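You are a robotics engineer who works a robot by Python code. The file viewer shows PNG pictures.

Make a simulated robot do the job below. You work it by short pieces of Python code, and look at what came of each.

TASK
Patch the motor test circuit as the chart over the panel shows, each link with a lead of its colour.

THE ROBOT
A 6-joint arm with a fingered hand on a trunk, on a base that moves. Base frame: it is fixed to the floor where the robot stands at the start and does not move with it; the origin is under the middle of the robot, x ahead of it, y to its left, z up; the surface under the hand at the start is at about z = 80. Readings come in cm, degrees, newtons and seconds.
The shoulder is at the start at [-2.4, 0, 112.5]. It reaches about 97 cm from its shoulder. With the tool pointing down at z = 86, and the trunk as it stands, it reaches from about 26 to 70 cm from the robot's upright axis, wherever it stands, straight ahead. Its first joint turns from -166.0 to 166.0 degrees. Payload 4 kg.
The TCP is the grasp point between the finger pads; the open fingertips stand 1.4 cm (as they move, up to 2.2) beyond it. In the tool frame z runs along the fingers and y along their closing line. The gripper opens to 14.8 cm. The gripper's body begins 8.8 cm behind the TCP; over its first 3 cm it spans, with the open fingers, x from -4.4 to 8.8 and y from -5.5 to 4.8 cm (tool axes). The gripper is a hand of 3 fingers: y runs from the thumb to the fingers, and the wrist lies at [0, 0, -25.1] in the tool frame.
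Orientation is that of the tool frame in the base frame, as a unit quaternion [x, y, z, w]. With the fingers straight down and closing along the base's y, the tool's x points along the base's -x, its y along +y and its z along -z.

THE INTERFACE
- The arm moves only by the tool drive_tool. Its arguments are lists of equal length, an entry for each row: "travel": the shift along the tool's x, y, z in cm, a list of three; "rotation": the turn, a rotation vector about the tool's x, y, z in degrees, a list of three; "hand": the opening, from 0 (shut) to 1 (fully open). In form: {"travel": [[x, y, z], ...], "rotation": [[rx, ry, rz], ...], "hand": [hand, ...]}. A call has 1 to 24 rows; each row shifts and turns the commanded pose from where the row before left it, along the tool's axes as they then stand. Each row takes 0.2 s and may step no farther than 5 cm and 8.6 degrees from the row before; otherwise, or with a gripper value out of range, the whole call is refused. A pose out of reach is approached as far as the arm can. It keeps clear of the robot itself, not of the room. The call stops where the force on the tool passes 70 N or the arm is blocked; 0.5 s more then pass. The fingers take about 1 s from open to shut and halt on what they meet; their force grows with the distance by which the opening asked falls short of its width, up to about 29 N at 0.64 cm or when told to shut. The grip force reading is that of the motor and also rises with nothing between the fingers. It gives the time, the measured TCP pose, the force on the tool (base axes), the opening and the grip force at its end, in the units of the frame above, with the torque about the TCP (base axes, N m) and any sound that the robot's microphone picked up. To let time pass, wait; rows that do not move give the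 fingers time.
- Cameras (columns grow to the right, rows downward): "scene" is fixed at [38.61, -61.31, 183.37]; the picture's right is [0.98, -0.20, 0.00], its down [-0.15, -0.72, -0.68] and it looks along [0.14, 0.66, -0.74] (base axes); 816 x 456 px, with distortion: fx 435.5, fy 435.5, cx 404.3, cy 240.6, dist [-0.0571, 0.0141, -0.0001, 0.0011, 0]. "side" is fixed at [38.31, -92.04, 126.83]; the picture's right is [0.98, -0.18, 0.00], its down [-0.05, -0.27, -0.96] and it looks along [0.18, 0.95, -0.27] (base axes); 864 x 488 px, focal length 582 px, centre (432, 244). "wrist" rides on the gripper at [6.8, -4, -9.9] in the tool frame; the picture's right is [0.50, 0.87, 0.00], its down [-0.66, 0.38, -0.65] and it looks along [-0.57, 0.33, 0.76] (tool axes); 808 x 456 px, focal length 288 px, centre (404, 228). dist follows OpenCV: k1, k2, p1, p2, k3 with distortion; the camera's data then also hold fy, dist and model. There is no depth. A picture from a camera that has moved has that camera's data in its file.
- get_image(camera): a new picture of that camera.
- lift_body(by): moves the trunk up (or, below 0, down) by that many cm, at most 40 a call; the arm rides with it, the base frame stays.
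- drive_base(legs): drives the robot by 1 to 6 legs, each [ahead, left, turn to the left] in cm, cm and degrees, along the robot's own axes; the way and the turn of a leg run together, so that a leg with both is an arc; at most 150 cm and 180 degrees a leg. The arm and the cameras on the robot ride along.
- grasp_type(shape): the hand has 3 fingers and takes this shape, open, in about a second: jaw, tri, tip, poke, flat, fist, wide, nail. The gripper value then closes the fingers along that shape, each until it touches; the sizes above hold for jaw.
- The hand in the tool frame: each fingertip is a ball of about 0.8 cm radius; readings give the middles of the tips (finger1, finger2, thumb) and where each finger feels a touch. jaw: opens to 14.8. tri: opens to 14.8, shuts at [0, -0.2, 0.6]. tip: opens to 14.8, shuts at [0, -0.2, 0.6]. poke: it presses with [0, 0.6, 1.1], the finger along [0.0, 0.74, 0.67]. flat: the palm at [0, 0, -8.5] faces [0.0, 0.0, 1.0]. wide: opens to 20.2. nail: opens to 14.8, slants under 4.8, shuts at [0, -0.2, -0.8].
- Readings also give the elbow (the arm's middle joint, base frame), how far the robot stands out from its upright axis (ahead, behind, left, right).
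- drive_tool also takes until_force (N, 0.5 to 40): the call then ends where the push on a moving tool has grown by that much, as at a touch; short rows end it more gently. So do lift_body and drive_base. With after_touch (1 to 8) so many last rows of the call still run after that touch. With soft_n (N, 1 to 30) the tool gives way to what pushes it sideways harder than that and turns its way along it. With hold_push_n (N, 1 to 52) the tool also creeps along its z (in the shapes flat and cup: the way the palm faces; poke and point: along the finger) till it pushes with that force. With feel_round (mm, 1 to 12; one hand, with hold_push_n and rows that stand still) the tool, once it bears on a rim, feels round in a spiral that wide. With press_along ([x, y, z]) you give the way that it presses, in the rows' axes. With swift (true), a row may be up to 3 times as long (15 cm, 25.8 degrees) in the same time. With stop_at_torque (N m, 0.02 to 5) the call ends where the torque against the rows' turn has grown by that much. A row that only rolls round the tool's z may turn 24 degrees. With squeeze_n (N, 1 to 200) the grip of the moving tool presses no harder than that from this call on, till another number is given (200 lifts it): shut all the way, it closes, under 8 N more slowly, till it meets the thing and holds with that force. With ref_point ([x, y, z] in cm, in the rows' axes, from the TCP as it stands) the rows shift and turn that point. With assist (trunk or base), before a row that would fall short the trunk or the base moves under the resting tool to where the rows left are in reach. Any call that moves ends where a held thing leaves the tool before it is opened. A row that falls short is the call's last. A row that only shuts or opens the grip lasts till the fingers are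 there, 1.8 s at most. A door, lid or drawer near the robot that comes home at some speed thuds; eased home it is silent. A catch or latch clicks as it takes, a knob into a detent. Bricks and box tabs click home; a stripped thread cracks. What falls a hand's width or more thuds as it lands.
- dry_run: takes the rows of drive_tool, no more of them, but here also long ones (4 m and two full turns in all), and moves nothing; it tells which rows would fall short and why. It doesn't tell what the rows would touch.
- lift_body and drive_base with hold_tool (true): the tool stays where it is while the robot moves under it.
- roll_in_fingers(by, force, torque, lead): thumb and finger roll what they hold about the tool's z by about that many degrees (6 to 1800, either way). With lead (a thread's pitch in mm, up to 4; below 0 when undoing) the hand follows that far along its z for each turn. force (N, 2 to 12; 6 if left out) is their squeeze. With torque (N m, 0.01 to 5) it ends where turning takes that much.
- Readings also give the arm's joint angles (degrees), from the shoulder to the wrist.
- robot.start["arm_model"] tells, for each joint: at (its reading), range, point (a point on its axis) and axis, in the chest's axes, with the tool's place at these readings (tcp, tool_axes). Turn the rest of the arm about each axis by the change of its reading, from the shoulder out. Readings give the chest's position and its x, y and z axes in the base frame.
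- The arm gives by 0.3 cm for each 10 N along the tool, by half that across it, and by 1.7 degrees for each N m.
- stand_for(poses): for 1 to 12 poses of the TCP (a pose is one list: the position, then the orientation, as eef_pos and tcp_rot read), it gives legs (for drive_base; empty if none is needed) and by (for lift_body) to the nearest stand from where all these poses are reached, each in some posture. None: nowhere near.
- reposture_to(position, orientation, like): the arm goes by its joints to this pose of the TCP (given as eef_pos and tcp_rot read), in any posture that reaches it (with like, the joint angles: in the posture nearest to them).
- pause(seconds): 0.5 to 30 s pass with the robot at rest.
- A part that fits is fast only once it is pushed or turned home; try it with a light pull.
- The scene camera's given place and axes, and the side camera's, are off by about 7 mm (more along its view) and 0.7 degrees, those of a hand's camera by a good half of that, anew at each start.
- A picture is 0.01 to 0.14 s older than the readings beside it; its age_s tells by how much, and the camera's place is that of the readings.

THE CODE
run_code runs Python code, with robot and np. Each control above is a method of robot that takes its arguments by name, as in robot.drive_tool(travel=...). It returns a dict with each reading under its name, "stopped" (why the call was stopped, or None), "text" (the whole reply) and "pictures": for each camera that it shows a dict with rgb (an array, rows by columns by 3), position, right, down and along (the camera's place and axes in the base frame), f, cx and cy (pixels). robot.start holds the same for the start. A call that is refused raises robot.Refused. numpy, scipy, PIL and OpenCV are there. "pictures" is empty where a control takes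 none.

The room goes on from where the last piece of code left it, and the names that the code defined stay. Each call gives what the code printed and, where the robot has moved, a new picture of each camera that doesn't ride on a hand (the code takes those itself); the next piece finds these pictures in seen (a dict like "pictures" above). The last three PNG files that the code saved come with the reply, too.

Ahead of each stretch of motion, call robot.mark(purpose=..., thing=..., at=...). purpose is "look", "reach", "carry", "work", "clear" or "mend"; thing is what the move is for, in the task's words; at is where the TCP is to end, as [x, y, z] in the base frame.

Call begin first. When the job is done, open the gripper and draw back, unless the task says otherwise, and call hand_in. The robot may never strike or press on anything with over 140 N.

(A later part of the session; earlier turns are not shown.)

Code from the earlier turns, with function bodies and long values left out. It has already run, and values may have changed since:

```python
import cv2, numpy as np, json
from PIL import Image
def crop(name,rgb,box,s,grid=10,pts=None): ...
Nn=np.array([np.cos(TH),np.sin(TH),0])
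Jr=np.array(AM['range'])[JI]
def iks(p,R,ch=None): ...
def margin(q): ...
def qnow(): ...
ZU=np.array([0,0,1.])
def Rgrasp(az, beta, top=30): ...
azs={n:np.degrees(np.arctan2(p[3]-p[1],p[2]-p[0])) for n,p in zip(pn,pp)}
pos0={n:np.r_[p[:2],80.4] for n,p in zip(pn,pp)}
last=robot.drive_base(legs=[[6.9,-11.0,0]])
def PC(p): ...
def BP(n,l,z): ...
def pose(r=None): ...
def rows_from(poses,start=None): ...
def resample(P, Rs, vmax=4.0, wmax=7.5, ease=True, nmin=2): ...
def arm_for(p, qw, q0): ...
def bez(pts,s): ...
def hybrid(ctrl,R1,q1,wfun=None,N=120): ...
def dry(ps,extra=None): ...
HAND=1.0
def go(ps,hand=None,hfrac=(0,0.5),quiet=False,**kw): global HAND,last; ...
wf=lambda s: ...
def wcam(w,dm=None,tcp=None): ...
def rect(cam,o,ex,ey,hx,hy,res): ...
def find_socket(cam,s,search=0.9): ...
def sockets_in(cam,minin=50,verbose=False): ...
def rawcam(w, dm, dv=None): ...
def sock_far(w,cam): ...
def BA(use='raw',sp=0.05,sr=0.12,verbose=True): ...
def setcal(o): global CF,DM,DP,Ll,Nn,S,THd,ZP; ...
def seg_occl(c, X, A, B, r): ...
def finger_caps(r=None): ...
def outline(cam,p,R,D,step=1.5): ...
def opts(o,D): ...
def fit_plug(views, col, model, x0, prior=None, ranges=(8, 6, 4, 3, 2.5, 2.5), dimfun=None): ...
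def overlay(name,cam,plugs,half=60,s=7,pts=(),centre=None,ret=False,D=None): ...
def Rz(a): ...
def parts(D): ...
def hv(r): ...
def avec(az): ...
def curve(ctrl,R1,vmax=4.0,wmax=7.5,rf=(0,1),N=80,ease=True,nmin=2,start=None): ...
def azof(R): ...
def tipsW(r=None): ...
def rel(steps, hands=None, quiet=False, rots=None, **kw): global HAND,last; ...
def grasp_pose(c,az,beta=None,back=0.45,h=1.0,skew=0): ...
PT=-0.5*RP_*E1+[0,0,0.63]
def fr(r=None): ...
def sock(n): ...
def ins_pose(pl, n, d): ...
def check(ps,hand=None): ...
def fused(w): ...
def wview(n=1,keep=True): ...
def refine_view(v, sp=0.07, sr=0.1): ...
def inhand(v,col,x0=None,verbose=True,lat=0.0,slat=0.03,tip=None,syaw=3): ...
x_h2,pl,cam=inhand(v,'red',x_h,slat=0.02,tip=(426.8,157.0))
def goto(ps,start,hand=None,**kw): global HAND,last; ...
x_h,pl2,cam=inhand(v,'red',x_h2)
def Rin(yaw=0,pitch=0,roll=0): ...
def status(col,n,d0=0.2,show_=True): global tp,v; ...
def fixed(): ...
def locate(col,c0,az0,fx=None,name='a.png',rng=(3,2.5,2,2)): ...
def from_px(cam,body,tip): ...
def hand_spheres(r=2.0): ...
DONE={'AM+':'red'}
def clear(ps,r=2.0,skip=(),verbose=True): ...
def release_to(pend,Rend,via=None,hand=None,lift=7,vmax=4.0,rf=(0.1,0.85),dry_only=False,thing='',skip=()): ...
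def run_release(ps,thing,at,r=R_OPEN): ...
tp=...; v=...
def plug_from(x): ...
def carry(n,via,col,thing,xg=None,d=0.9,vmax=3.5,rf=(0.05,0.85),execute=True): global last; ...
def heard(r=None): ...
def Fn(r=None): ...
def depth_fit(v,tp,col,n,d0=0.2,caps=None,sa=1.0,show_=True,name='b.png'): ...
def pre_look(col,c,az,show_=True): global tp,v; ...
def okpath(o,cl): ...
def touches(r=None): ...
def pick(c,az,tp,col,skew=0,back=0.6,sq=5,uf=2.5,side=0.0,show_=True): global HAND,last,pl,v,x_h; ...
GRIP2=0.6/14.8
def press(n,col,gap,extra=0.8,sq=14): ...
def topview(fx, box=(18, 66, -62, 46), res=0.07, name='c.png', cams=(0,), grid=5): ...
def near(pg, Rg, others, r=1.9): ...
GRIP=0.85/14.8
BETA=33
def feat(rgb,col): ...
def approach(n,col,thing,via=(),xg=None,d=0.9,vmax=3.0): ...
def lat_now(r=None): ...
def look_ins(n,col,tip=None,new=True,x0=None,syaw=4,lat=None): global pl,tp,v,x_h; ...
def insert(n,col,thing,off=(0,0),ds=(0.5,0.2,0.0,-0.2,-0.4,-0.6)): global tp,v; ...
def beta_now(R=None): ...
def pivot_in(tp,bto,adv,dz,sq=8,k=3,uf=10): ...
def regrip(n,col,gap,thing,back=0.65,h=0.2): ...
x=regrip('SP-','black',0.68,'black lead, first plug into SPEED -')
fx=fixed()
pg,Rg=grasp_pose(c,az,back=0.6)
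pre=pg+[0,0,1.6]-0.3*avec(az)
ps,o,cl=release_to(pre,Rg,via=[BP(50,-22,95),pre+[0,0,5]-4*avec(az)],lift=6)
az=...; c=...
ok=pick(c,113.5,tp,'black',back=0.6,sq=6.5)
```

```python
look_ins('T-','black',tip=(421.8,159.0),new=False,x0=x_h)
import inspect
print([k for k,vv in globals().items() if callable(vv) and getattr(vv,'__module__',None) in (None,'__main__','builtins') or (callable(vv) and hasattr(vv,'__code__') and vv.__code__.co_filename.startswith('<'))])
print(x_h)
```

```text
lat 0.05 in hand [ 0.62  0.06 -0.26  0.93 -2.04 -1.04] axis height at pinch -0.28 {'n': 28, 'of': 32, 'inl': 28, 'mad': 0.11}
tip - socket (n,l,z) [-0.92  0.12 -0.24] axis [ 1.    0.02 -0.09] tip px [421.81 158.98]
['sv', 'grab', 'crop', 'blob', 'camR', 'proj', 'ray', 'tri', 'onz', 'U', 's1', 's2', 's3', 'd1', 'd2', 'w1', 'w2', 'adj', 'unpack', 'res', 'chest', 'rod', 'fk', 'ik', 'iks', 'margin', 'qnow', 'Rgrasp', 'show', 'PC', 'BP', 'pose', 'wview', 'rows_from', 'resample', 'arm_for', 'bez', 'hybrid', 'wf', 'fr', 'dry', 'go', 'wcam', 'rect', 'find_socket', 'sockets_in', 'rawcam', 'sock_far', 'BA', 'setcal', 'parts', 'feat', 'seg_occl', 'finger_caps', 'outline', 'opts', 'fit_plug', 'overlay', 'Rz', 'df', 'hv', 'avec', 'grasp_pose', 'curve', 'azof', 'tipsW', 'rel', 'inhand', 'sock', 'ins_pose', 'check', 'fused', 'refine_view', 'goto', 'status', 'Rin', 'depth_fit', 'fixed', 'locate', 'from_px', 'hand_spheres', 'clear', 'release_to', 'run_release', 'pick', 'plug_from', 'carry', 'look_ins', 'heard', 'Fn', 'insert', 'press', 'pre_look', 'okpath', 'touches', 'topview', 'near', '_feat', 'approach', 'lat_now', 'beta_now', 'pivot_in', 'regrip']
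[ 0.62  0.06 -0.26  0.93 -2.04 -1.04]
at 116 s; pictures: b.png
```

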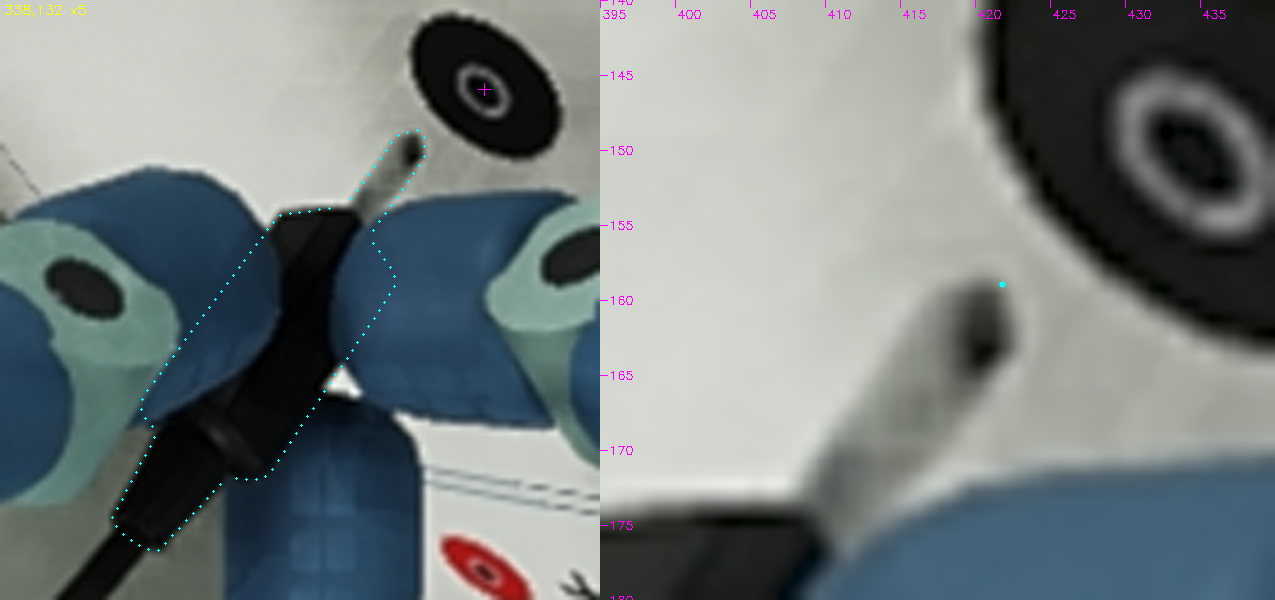

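```python
thing='black lead, TACHO - plug'
ok,x=insert('T-','black',thing)
print(ok,x)
if ok: press('T-','black',x[0])
print(DONE)
```

```text
stopped: None | t=118.0 eef_pos=[65.6, 12.64, 93.93] contact_force=[-2.5, -1.1, 0.2] torque=[0.03, 0.01, 0.01] finger_gap=1.22 grip_force=4.5 fingertips=[[0.79, 0.51, 0.43], [-1.18, 0.69, 0.65], [-0.05, -1.42, 0.62]] joint angles=[-15.8, 34.3, 0.0, 113.1, -26.3, -30.5, 70.8]
    ['touch: [-, [-0.91, 0.16, 0.62], [-0.33, -0.88, 0.56]]', "joints allow a turn about the tool's z of: [100.0, -240.0]"]
view shift [-0.05  0.04  0.01  0.01  0.   -0.  ] res px 0.09
gap, yaw, pitch, roll, dl, dz [ 1.18  1.09 -1.49  2.48  0.01  0.01] {'n': 25, 'of': 29, 'inl': 25, 'mad': 0.14}
by the hole: centre [ 0.7  -0.05 -0.42] axis at pinch (left,up) [-0.08 -0.47] yaw,pitch [ 2.2 -3.7] lat reading 0.03
entered [-2.68  0.51  0.2 ]
True [ 1.18  1.09 -1.49  2.48  0.01  0.01]
stopped: None | t=120.5 eef_pos=[66.72, 13.55, 94.01] contact_force=[-11.1, -8.3, 0.8] torque=[-0.04, 0.04, -0.05] finger_gap=1.23 grip_force=13.7 fingertips=[[0.19, 0.13, -0.07], [-1.11, 0.65, 0.46], [-0.05, -1.27, 0.5]] joint angles=[-16.5, 35.5, 0.0, 110.0, -26.8, -28.3, 71.9]
    ['touch: [[-0.1, -0.25, 0.79], [-0.92, 0.15, 0.46], [-0.24, -0.84, 0.51]]', "joints allow a turn about the tool's z of: [100.0, -240.0]", 'heard: snap']
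push [-13.85  -0.54   0.8 ] snap True
pull [ 2.73 -0.14 -0.74] [] None
view shift [-0.03 -0.03 -0.    0.01 -0.   -0.  ] res px 0.06
TCP-socket [-2.18  0.03  1.37] F(n,l,z) [ 2.85 -0.63 -1.3 ] r [0.25 1.27 1.27]
gap, yaw, pitch, roll, dl, dz [ 0.16  0.47  0.36 -0.54 -0.01  0.01] {'n': 14, 'of': 30, 'inl': 14, 'mad': 0.0}
HOLDS
{'AM+': 'red', 'ST_OUT': 'red', 'ST_IN': 'red', 'A+': 'red', 'SP-': 'black', 'T-': 'black'}
at 122 s; pictures: scene, side, b.png
```

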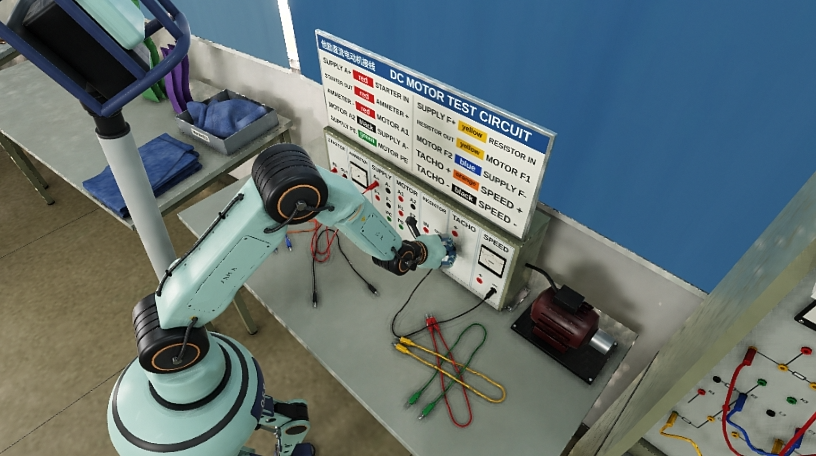

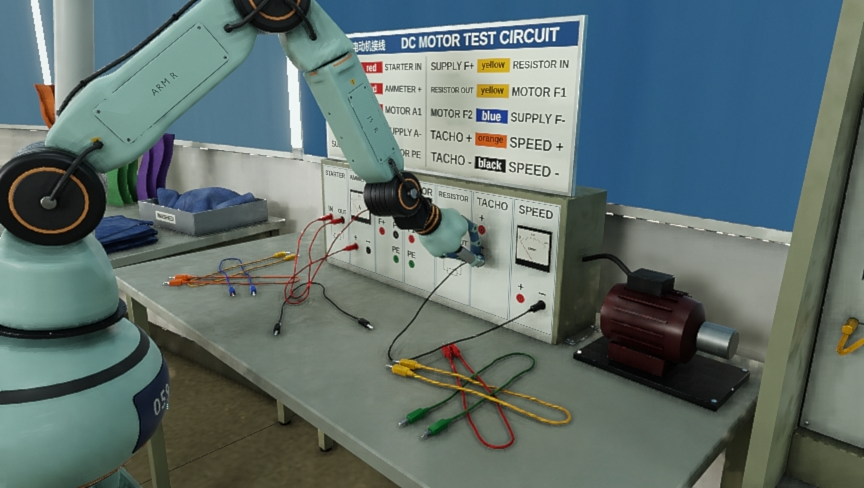

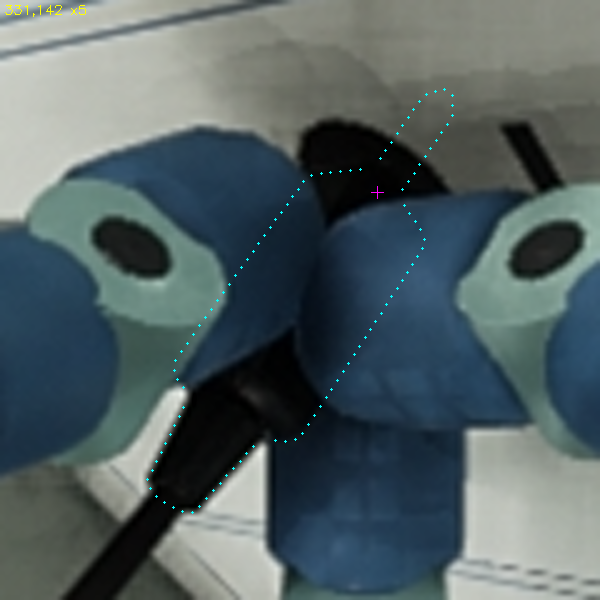

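```python
fx=fixed()
topview(fx,box=(22,66,-66,-18),res=0.05,cams=(0,))
crop('a.png',fx[1]['rgb'],(370,320,590,470),5)
crop('b.png',fx[0]['rgb'],(380,295,520,440),6)
print(pos0,azs)
```

```text
{'YLa': array([26.21, 65.21, 80.4 ]), 'YLb': array([29.2 , 62.24, 80.4 ]), 'Oa': array([ 3.91, 49.62, 80.4 ]), 'Ob': array([ 3.46, 45.74, 80.4 ]), 'Ba': array([17.26, 37.43, 80.4 ]), 'Bb': array([21.84, 37.5 , 80.4 ]), 'K1a': array([28.58, 14.56, 80.4 ]), 'K1b': array([32.77, 14.32, 80.4 ]), 'RMa': array([40.57, 27.18, 80.4 ]), 'RMb': array([44.35, 28.38, 80.4 ]), 'K2a': array([51.03, 23.16, 80.4 ]), 'K2b': array([54.72, 22.  , 80.4 ]), 'RPa': array([60.54, 13.06, 80.4 ]), 'RPb': array([64.29, 15.  , 80.4 ]), 'RRa': array([60.15, -0.98, 80.4 ]), 'RRb': array([61.67, -1.42, 80.4 ]), 'YRa': array([50.03, -6.61, 80.4 ]), 'YRb': array([52.36, -4.9 , 80.4 ]), 'Ga': array([ 49.77, -20.06,  80.4 ]), 'Gb': array([ 52.3 , -23.63,  80.4 ])} {'YLa': np.float64(32.3633436587984), 'YLb': np.float64(24.933809178459455), 'Oa': np.float64(170.64845078765907), 'Ob': np.float64(174.782209011119), 'Ba': np.float64(-75.62432684954459), 'Bb': np.float64(-78.62112246587729), 'K1a': np.float64(-93.75270346689946), 'K1b': np.float64(-93.82770348403727), 'RMa': np.float64(102.57584866407983), 'RMb': np.float64(103.40090915171893), 'K2a': np.float64(71.42580471940187), 'K2b': np.float64(67.65813385025469), 'RPa': np.float64(118.29525652658127), 'RPb': np.float64(118.26244055457221), 'RRa': np.float64(86.44968911619992), 'RRb': np.float64(95.82001936872499), 'YRa': np.float64(133.36789803997755), 'YRb': np.float64(147.7300913176779), 'Ga': np.float64(-147.72590903880567), 'Gb': np.float64(-153.25626753506273)}
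at 122 s; pictures: c.png, a.png, b.png
```

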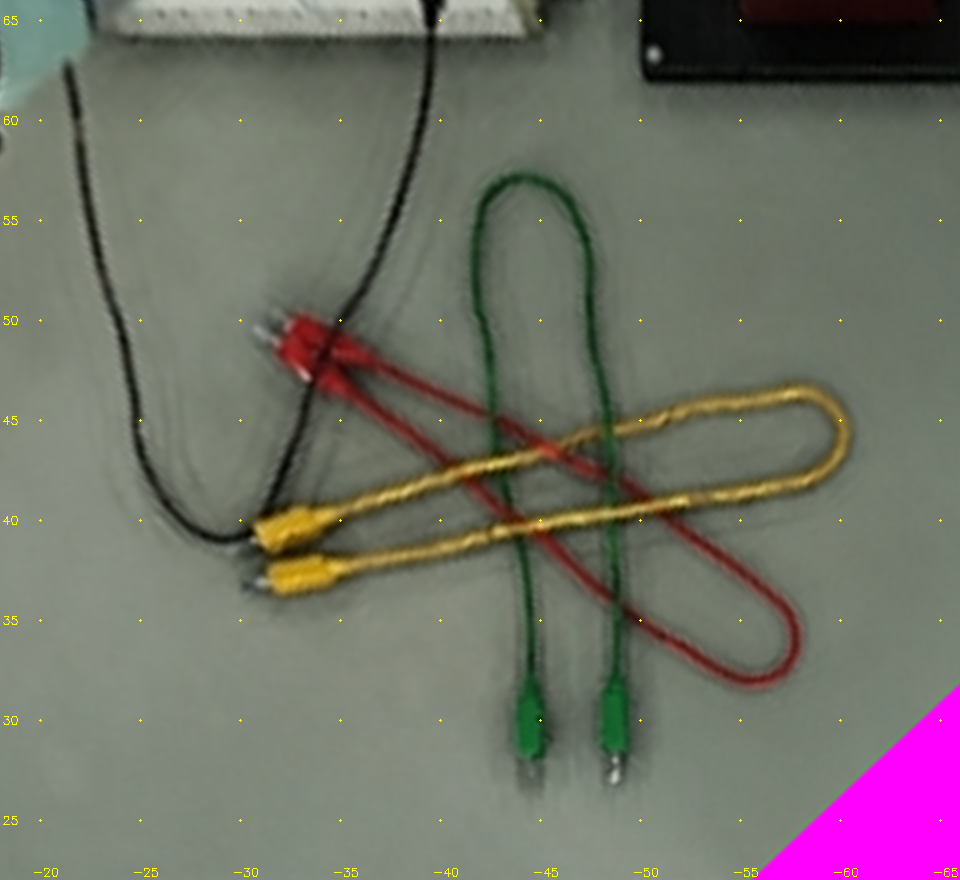

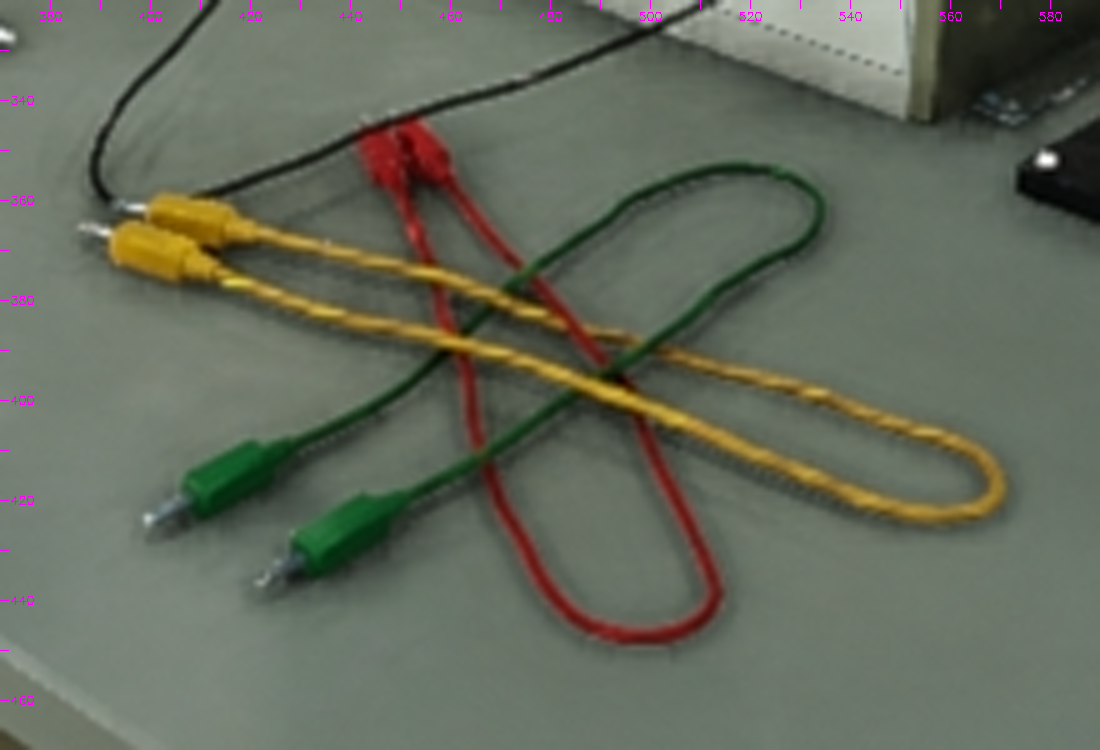

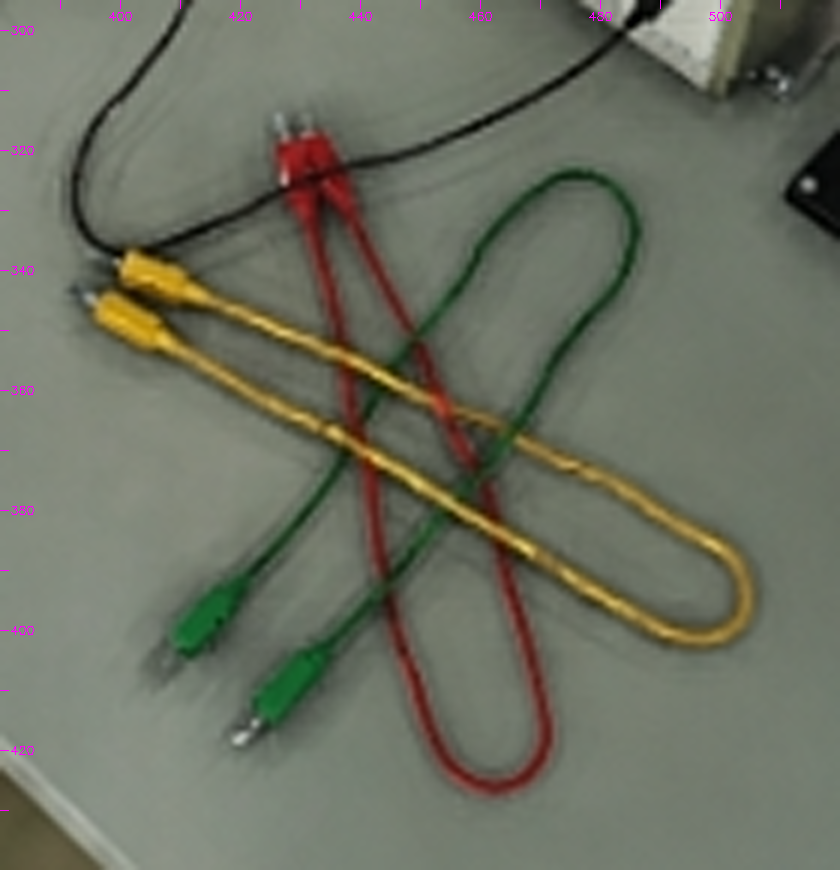

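```python
P_={}
for nm,col,b,t in [('YRa','yellow',(401.5,348),(394,344)),('YRb','yellow',(405.5,340.5),(398,337.5)),('Ga','green',(413.5,398.5),(407,406)),('Gb','green',(427,410),(420,418))]:
    c,az=from_px('scene',b,t); P_[nm]=locate(col,c,az,fx,name=nm+'.png')
Image.fromarray(np.vstack([np.hstack([np.array(Image.open(a+'.png')),np.array(Image.open(b+'.png'))]) for a,b in (('YRa','YRb'),('Ga','Gb'))])).resize((1440,720)).save('a.png')
import os
for nm in P_: os.remove(nm+'.png')
for nm in P_:
    c,az=P_[nm]; pg,Rg=grasp_pose(c,az,back=0.6)
    print(nm,[ (q.round(),round(margin(q))) for q in iks(pg,Rg)], near(pg,Rg,[P_[k] for k in P_ if k!=nm and k[0]==nm[0]]))
print(Jr)
```

```text
plug at [49.41 -6.42 80.6 ] panel [ 37.06 -33.31  80.6 ] az 135.9 rel 101.3 {'n': 35, 'of': 52, 'inl': 32, 'mad': 0.22}
plug at [51.07 -4.41 80.6 ] panel [ 39.57 -32.6   80.6 ] az 143.4 rel 108.8 {'n': 34, 'of': 51, 'inl': 22, 'mad': 0.6}
plug at [ 49.62 -20.03  80.6 ] panel [ 29.51 -44.64  80.6 ] az -144.0 rel -178.5 {'n': 53, 'of': 53, 'inl': 53, 'mad': 0.21}
plug at [ 52.24 -23.28  80.6 ] panel [ 29.83 -48.8   80.6 ] az -145.6 rel 179.9 {'n': 57, 'of': 57, 'inl': 57, 'mad': 0.2}
YRa [(array([  10.,   65.,   69., -151.,  -91.,   80.]), 13), (array([  10.,   65.,   69.,   29.,   91., -100.]), 24)] [(np.float64(-0.64), 11)]
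YRb [(array([   5.,   69.,   59., -154.,  -97.,   81.]), 10), (array([  5.,  69.,  59.,  26.,  97., -99.]), 18)] [(np.float64(-0.67), 21)]
Ga [(array([ -3.,  67.,  64., 153., -94.,  39.]), 11), (array([  -3.,   67.,   64.,  -27.,   94., -141.]), 21)] [(np.float64(0.41), 22)]
Gb [(array([ -0.,  71.,  53., 151., -99.,  35.]), 13), (array([  -0.,   71.,   53.,  -29.,   99., -145.]), 16)] [(np.float64(0.55), 13)]
[[-164.  164.]
 [ -84.  118.]
 [   2.  147.]
 [-164.  164.]
 [-115.  115.]
 [-172.  172.]]
at 122 s; pictures: a.png
```

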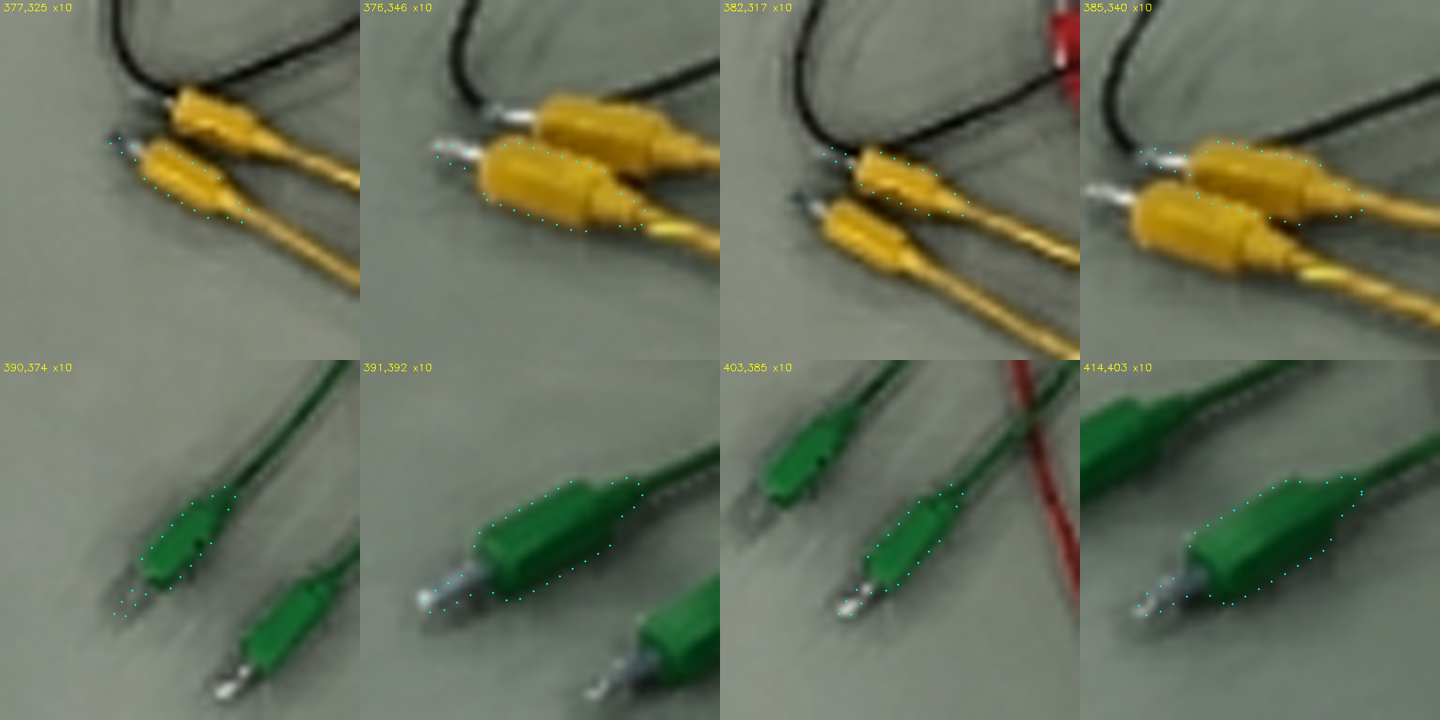

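```python
c,az=P_['YRa']
for beta in (33,38):
  for r in (1.7,1.8,1.9):
    for back in (0.6,0.8):
        best=[]
        for skew in (0,-5,-10,-15,-20,5,10):
            for side in (-0.1,0,0.1,0.2,0.3,0.4):
                pg,Rg=grasp_pose(c,az,beta=beta,back=back,skew=skew); pg=pg+side*avec(az+90)+[0,0,0.42*(r-1.53)]
                a=near(pg,Rg,[P_['YRa'],P_['YRb']],r=r)
                best.append((round(min(a[0][0]+0.05,a[1][0]),2),skew,side,[(float(u),w) for u,w in a]))
        best.sort(reverse=True); print(beta,r,back,best[:2])
```

```text
33 1.7 0.6 [(np.float64(-0.02), -20, 0, [(-0.07, 10), (-0.02, 10)]), (np.float64(-0.08), -15, 0.1, [(-0.13, 10), (0.01, 11)])]
33 1.7 0.8 [(np.float64(-0.02), -20, 0, [(-0.07, 10), (0.01, 10)]), (np.float64(-0.04), -10, 0.1, [(-0.09, 10), (-0.03, 11)])]
33 1.8 0.6 [(np.float64(-0.05), -15, 0.1, [(-0.05, 10), (-0.05, 10)]), (np.float64(-0.05), -20, 0.1, [(-0.1, 10), (0.02, 10)])]
33 1.8 0.8 [(np.float64(-0.02), -15, 0.1, [(-0.05, 10), (-0.02, 10)]), (np.float64(-0.05), -20, 0.1, [(-0.1, 10), (0.04, 10)])]
33 1.9 0.6 [(np.float64(-0.02), -15, 0.2, [(-0.07, 10), (-0.02, 10)]), (np.float64(-0.05), -20, 0.1, [(-0.03, 10), (-0.05, 10)])]
33 1.9 0.8 [(np.float64(-0.01), -20, 0.1, [(-0.02, 10), (-0.01, 10)]), (np.float64(-0.02), -15, 0.2, [(-0.07, 10), (0.01, 10)])]
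38 1.7 0.6 [(np.float64(-0.02), -20, 0, [(-0.07, 10), (-0.02, 10)]), (np.float64(-0.08), -15, 0.1, [(-0.13, 10), (0.01, 11)])]
38 1.7 0.8 [(np.float64(-0.02), -20, 0, [(-0.07, 10), (0.01, 10)]), (np.float64(-0.04), -10, 0.1, [(-0.09, 10), (-0.03, 11)])]
38 1.8 0.6 [(np.float64(-0.05), -15, 0.1, [(-0.05, 10), (-0.05, 10)]), (np.float64(-0.05), -20, 0.1, [(-0.1, 10), (0.02, 10)])]
38 1.8 0.8 [(np.float64(-0.02), -15, 0.1, [(-0.05, 10), (-0.02, 10)]), (np.float64(-0.05), -20, 0.1, [(-0.1, 10), (0.05, 10)])]
38 1.9 0.6 [(np.float64(-0.03), -15, 0.2, [(-0.08, 10), (-0.02, 10)]), (np.float64(-0.04), -20, 0.1, [(-0.03, 10), (-0.04, 10)])]
38 1.9 0.8 [(np.float64(-0.01), -20, 0.1, [(-0.03, 10), (-0.01, 10)]), (np.float64(-0.03), -15, 0.2, [(-0.08, 10), (0.01, 10)])]
at 122 s; pictures: none, as the robot has not moved
```

```python
c,az=P_['YRa']; col='yellow'; thing='yellow lead, RESISTOR OUT plug'
pg,Rg=grasp_pose(c,az,back=0.65,skew=-12); pre=pg+[0,0,1.6]-0.2*avec(az)
ps,o,cl=release_to(pre,Rg,via=[BP(44,-31,97),pre+[0,0,6]-1.5*avec(az)],lift=6)
print(np.round(o[:,:6]))
if okpath(o,cl):
    run_release(ps,thing,pg,r=1.85); c,az=pre_look(col,c,az)
    cam=wcam(v,tcp=tp); c2,az2=P_['YRb']
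    x,info=fit_plug([(cam,finger_caps())],col,lambda x:(np.r_[x[:2],ZP],Rz(x[2])),np.r_[c2[:2]+(c-P_['YRa'][0])[:2],az2],ranges=(7,5,4,3,2.5)); print(x,info)
    overlay('b.png',cam,[(c,Rz(az)),(np.r_[x[:2],ZP],Rz(x[2]))],half=110,s=4,centre=(395,205)); nb=(np.r_[x[:2],ZP],x[2])
```

```text
rows 17 end [  13.   60.   78. -144.  -85.   82.] max err 0.01 min margin 20.0 min|j6| 30.0 max step 16.0
clearance {'panel': 4.5, 'table': 1.6, 'plugs': 2.4} {'panel': (0, np.int64(0)), 'table': (13, np.int64(10)), 'plugs': (0, ('T-', 20))}
[[ -16.   35.  111.  -26.  -30.   71.]
 [ -16.   34.  113.  -26.  -30.   71.]
 [ -15.   31.  117.  -27.  -31.   71.]
 [ -11.   29.  119.  -42.  -34.   78.]
 [  -7.   29.  119.  -58.  -38.   85.]
 [  -2.   29.  118.  -72.  -43.   89.]
 [   2.   30.  116.  -84.  -48.   92.]
 [   6.   32.  114.  -94.  -54.   93.]
 [   9.   34.  110. -103.  -59.   94.]
 [  11.   37.  106. -111.  -64.   93.]
 [  13.   40.  101. -118.  -69.   92.]
 [  14.   44.   96. -125.  -74.   91.]
 [  14.   47.   91. -131.  -78.   89.]
 [  14.   51.   86. -136.  -82.   87.]
 [  13.   54.   81. -141.  -86.   85.]
 [  13.   58.   78. -144.  -86.   83.]
 [  13.   60.   78. -144.  -85.   82.]]
stopped: None | t=126.2 eef_pos=[50.02, -7.32, 83.43] contact_force=[-0.3, -0.1, 0.5] torque=[0.02, 0.0, -0.01] finger_gap=2.12 grip_force=0.1 fingertips=[[1.56, 0.87, 0.62], [-1.63, 1.01, 0.66], [-0.02, -1.73, 0.58]] joint angles=[13.0, 60.4, 0.0, 77.2, -143.6, -85.4, 81.9]
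    ["joints allow a turn about the tool's z of: [90.0, -250.0]"]
view shift [ 0.06 -0.06 -0.03 -0.02  0.03 -0.  ] res px 0.15
wrist fit [ 49.37  -6.25 137.23] {'n': 46, 'of': 50, 'inl': 40, 'mad': 0.19} moved by [-0.04  0.17] 1.4
[ 50.71  -4.31 144.07] {'n': 34, 'of': 37, 'inl': 26, 'mad': 0.39}
at 126 s; pictures: scene, side, b.png
```

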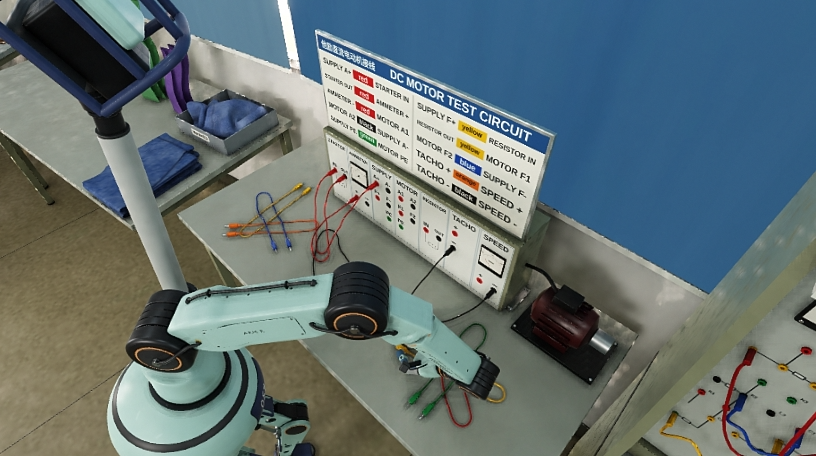

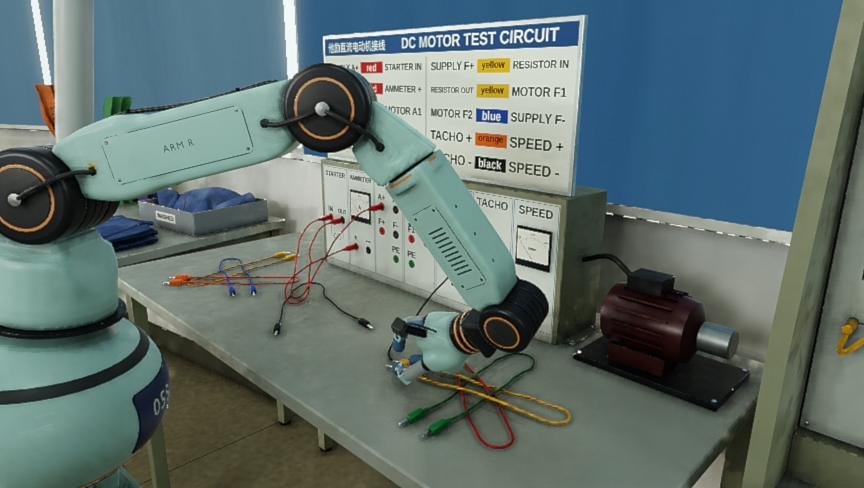

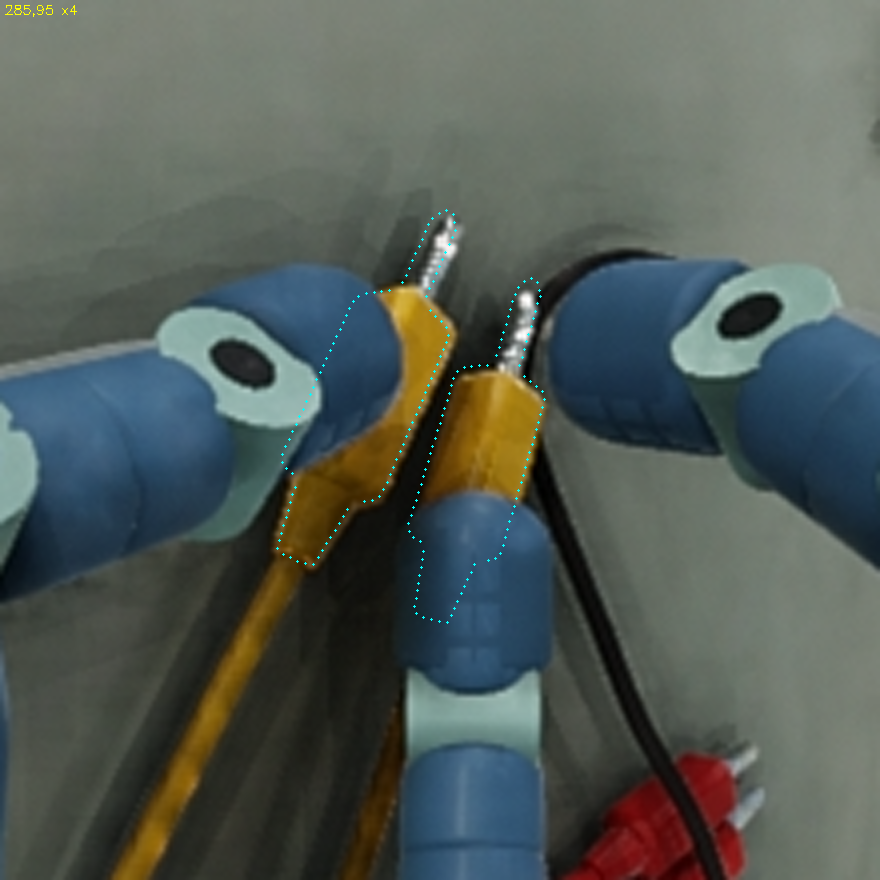

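```python
print('nb in own frame',(nb[0]-c)@Rz(az),nb[1]-az)
for r in (1.85,):
    for back in (0.6,0.8,1.0):
        best=[]
        for skew in (0,-5,-10,-15,-20):
            bb=[]
            for side in np.arange(-0.1,0.6,0.05):
                pg,Rg=grasp_pose(c,az,back=back,skew=skew); pg=pg+side*avec(az+90)+[0,0,0.42*(r-1.53)]
                a=near(pg,Rg,[(c,az),nb],r=r)
                bb.append((round(float(min(a[0][0],a[1][0])),2),skew,round(float(side),2),[(float(u),w) for u,w in a]))
            print(r,back,max(bb))
```

```text
nb in own frame [ 0.32 -2.34  0.  ] 6.8394522020042245
1.85 0.6 (-0.36, 0, 0.5, [(-0.33, 10), (-0.36, 11)])
1.85 0.6 (-0.28, -5, 0.4, [(-0.24, 10), (-0.28, 11)])
1.85 0.6 (-0.2, -10, 0.3, [(-0.17, 10), (-0.2, 10)])
1.85 0.6 (-0.2, -15, 0.25, [(-0.16, 10), (-0.2, 10)])
1.85 0.6 (-0.18, -20, 0.2, [(-0.16, 10), (-0.18, 10)])
1.85 0.8 (-0.28, 0, 0.45, [(-0.28, 10), (-0.28, 11)])
1.85 0.8 (-0.19, -5, 0.35, [(-0.19, 10), (-0.17, 10)])
1.85 0.8 (-0.18, -10, 0.3, [(-0.17, 10), (-0.18, 10)])
1.85 0.8 (-0.16, -15, 0.25, [(-0.16, 10), (-0.16, 10)])
1.85 0.8 (-0.16, -20, 0.2, [(-0.16, 10), (-0.12, 10)])
1.85 1.0 (-0.18, 0, 0.35, [(-0.18, 10), (-0.18, 10)])
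1.85 1.0 (-0.19, -5, 0.35, [(-0.19, 10), (-0.15, 10)])
1.85 1.0 (-0.17, -10, 0.3, [(-0.17, 10), (-0.13, 10)])
1.85 1.0 (-0.13, -15, 0.2, [(-0.1, 10), (-0.13, 10)])
1.85 1.0 (-0.07, -20, 0.15, [(-0.07, 10), (-0.05, 10)])
at 126 s; pictures: none, as the robot has not moved
```

```python
def gp(back,side,dz,skew=-12):
    p,R=grasp_pose(c,az,back=back,skew=skew); return p+side*avec(az+90)+[0,0,dz],R
ps=[gp(1.9,0.2,1.0),gp(2.15,0.25,0.35),gp(2.1,0.8,0.25),gp(2.0,1.45,0.25)]
print([near(p,R,[(c,az),nb],r=1.85) for p,R in ps])
goto(ps,tp,until_force=3)
print(tipsW()[:,2])
c_old,az_old=c,az
c,az=pre_look(col,c+0.2*avec(az+90),az-14)
print('nb in own frame',(nb[0]-c)@Rz(az),nb[1]-az)
```

```text
[[(np.float64(0.55), 10), (np.float64(0.63), 10)], [(np.float64(0.25), 10), (np.float64(0.36), 10)], [(np.float64(-0.28), 10), (np.float64(0.81), 10)], [(np.float64(-0.66), 10), (np.float64(1.4), 10)]]
stopped: None | t=127.7 eef_pos=[49.9, -8.71, 82.26] contact_force=[-0.3, -0.5, 0.3] torque=[0.0, -0.01, -0.01] finger_gap=2.12 grip_force=0.1 fingertips=[[1.56, 0.87, 0.62], [-1.63, 1.01, 0.66], [-0.02, -1.73, 0.58]] joint angles=[14.0, 62.4, 0.0, 75.1, -145.3, -86.1, 80.8]
    ["joints allow a turn about the tool's z of: [90.0, -250.0]"]
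[83.42 81.15 81.2 ]
view shift [ 0.   -0.03 -0.01 -0.04 -0.02  0.03] res px 0.12
wrist fit [ 48.95  -6.65 130.7 ] {'n': 41, 'of': 57, 'inl': 36, 'mad': 0.24} moved by [-0.28 -0.25] 7.5
nb in own frame [ 0.62 -2.86  0.  ] 13.369325139339708
at 128 s; pictures: scene, side, b.png
```

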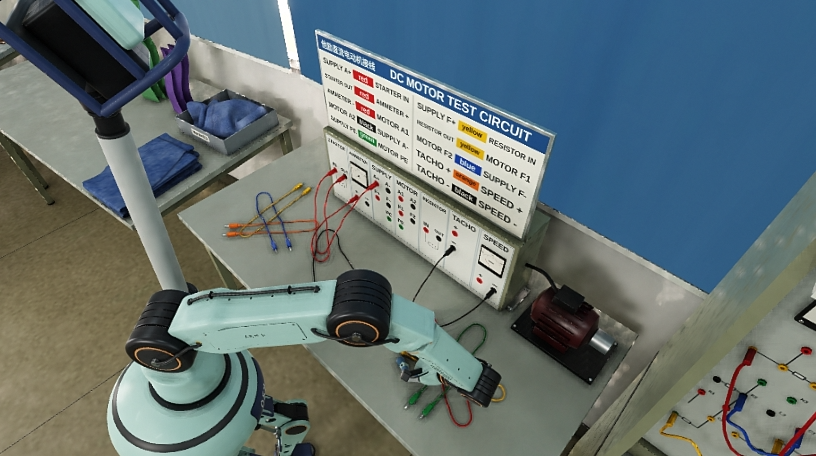

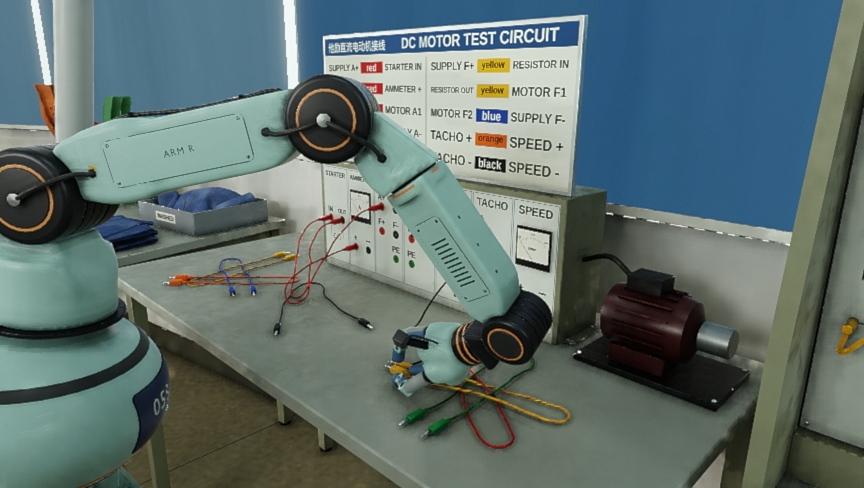

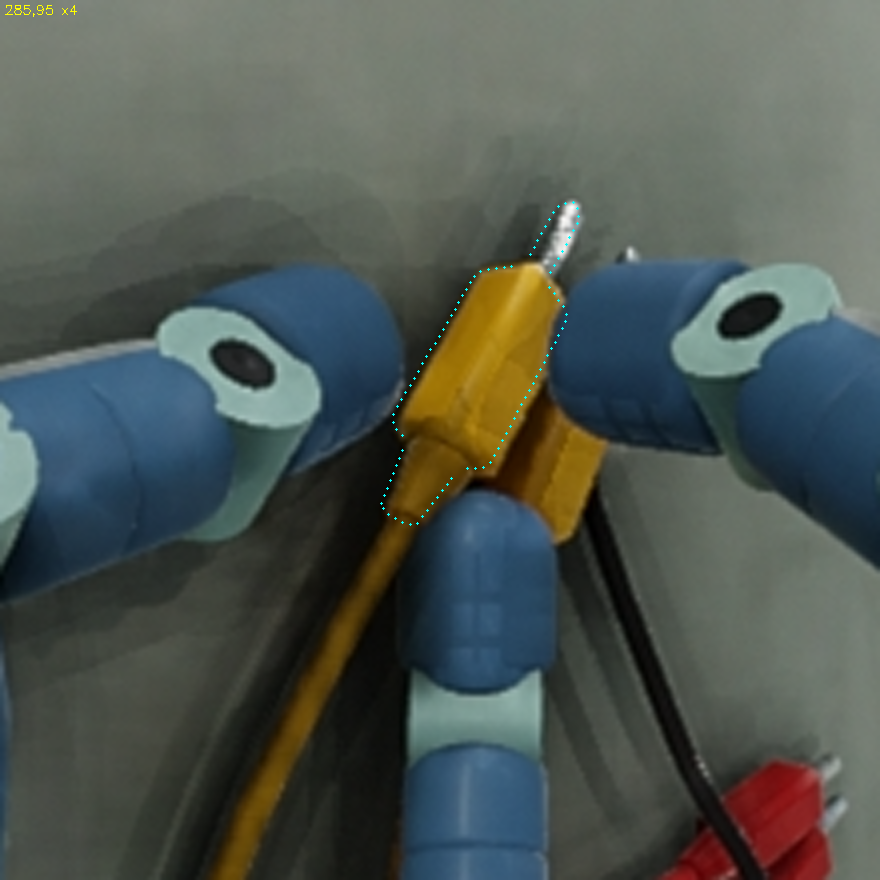

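```python
def pick(c,az,tp,col,skew=0,back=0.6,sq=6,uf=2.5,side=0.0,show_=True,lead=(),ds=(0.6,0.25,0.05,-0.12,-0.28,-0.42)):
    global v,x_h,pl,last,HAND
    pg,Rg=grasp_pose(c,az,back=back,skew=skew); pg=pg+side*avec(az+90)
    ro=fr()[0][1:].mean(); k=0.5*np.cos(np.radians(BETA)); zt=k*(ro-1.53)-0.03; drop=k*(ro-1.55)+0.08
    zs=[zt+d for d in ds]
    ps=list(lead)+[(pg+[0,0,z],Rg) for z in zs]+[(pg+[0,0,zs[-1]-drop],Rg)]*3
    goto(ps,tp,hand=[HAND]*(len(lead)+len(zs))+[GRIP]*3,until_force=uf,after_touch=3,squeeze_n=sq)
    print('TCP over plan',round(pose()[0][2]-pg[2],2),'tips z',tipsW()[:,2],'r',fr()[0],last.get('touch'))
    v=wview(1,keep=False); x_h,pl,cam=inhand(v,col,[back,0,-0.3,-skew,0,0])
    if show_: overlay('a.png',cam,[pl],half=60,s=4,centre=(395,195))
    t=touches(); return t[1] and t[2] and pose()[0][2]-pg[2]<0.2 and fr()[0][1:].sum()>2.45
lead=[gp(1.85,0.2,0.25,-3),gp(1.3,0.08,0.25,-1)]
print([near(p,R,[(c,az),nb],r=1.85) for p,R in lead+[gp(0.62,0.05,0.1,0)]])
ok=pick(c,az,tp,col,back=0.62,side=0.05,lead=lead,ds=(0.12,-0.1,-0.28,-0.42)); print(ok)
```

```text
[[(np.float64(0.19), 10), (np.float64(0.84), 10)], [(np.float64(0.09), 10), (np.float64(0.38), 10)], [(np.float64(0.12), 10), (np.float64(-0.01), 11)]]
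stopped: None | t=130.3 eef_pos=[49.32, -7.1, 81.86] contact_force=[1.2, 0.2, -0.6] torque=[-0.02, 0.0, -0.02] finger_gap=1.14 grip_force=6.1 fingertips=[[0.48, 0.15, 0.19], [-0.88, 0.92, 0.45], [-0.01, -1.35, 0.49]] joint angles=[11.2, 63.2, 0.0, 73.5, -147.8, -87.4, 80.3]
    ['mean force: [0.44, -0.27, 0.74]', 'touch: [[-0.05, 0.43, 0.75], [-0.61, 0.41, 0.76], [-0.11, -0.9, 0.65]]', "joints allow a turn about the tool's z of: [90.0, -250.0]", 'a touch in row 5; it went on from row 7']
TCP over plan -0.12 tips z [82.17 81.36 81.02] r [0.5  1.27 1.35] [[-0.05, 0.43, 0.75], [-0.61, 0.41, 0.76], [-0.11, -0.9, 0.65]]
in hand [ 1.08  0.   -0.76  9.33 14.25 -0.45] {'n': 21, 'of': 37, 'inl': 17, 'mad': 0.37}
True
at 130 s; pictures: scene, side, a.png
```

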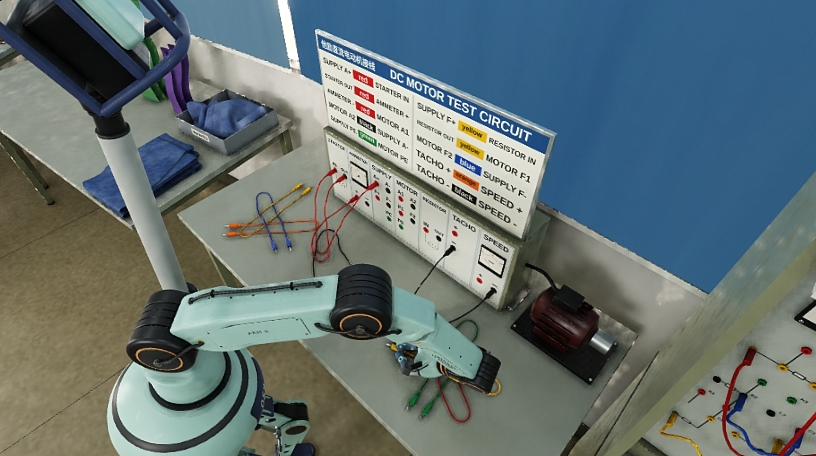

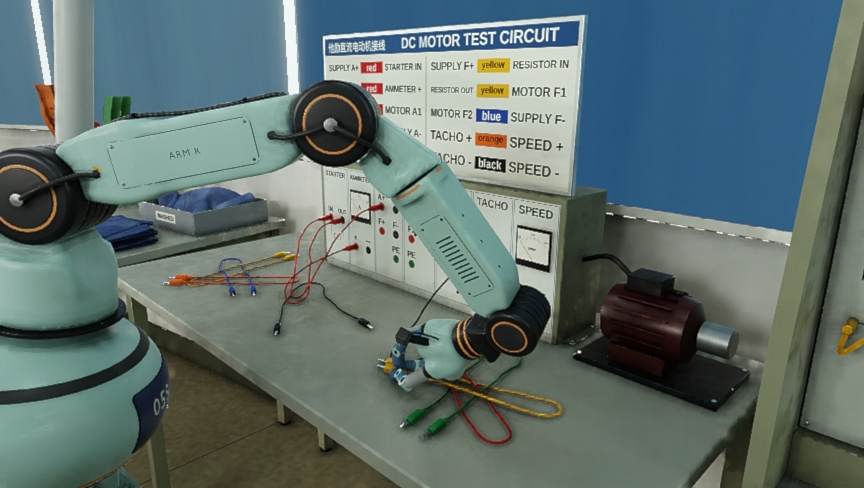

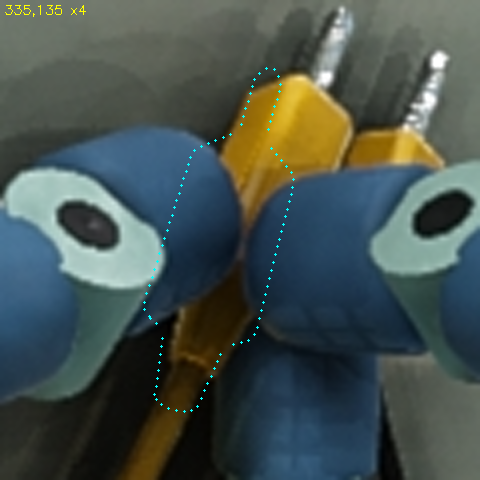

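```python
v=wview(2,keep=False)
x_h,pl,cam=inhand(v,col,[1.8,0,-0.4,0,0,0])
overlay('a.png',cam,[pl],half=110,s=4,centre=(395,205))
fx=fixed(); topview(fx,box=(22,66,-66,-18),res=0.06,cams=(0,))
crop('b.png',fx[1]['rgb'],(365,330,465,400),9)
```

```text
in hand [  1.29   0.56   0.22   7.8   10.21 -13.17] {'n': 43, 'of': 49, 'inl': 42, 'mad': 0.18}
at 130 s; pictures: a.png, c.png, b.png
```

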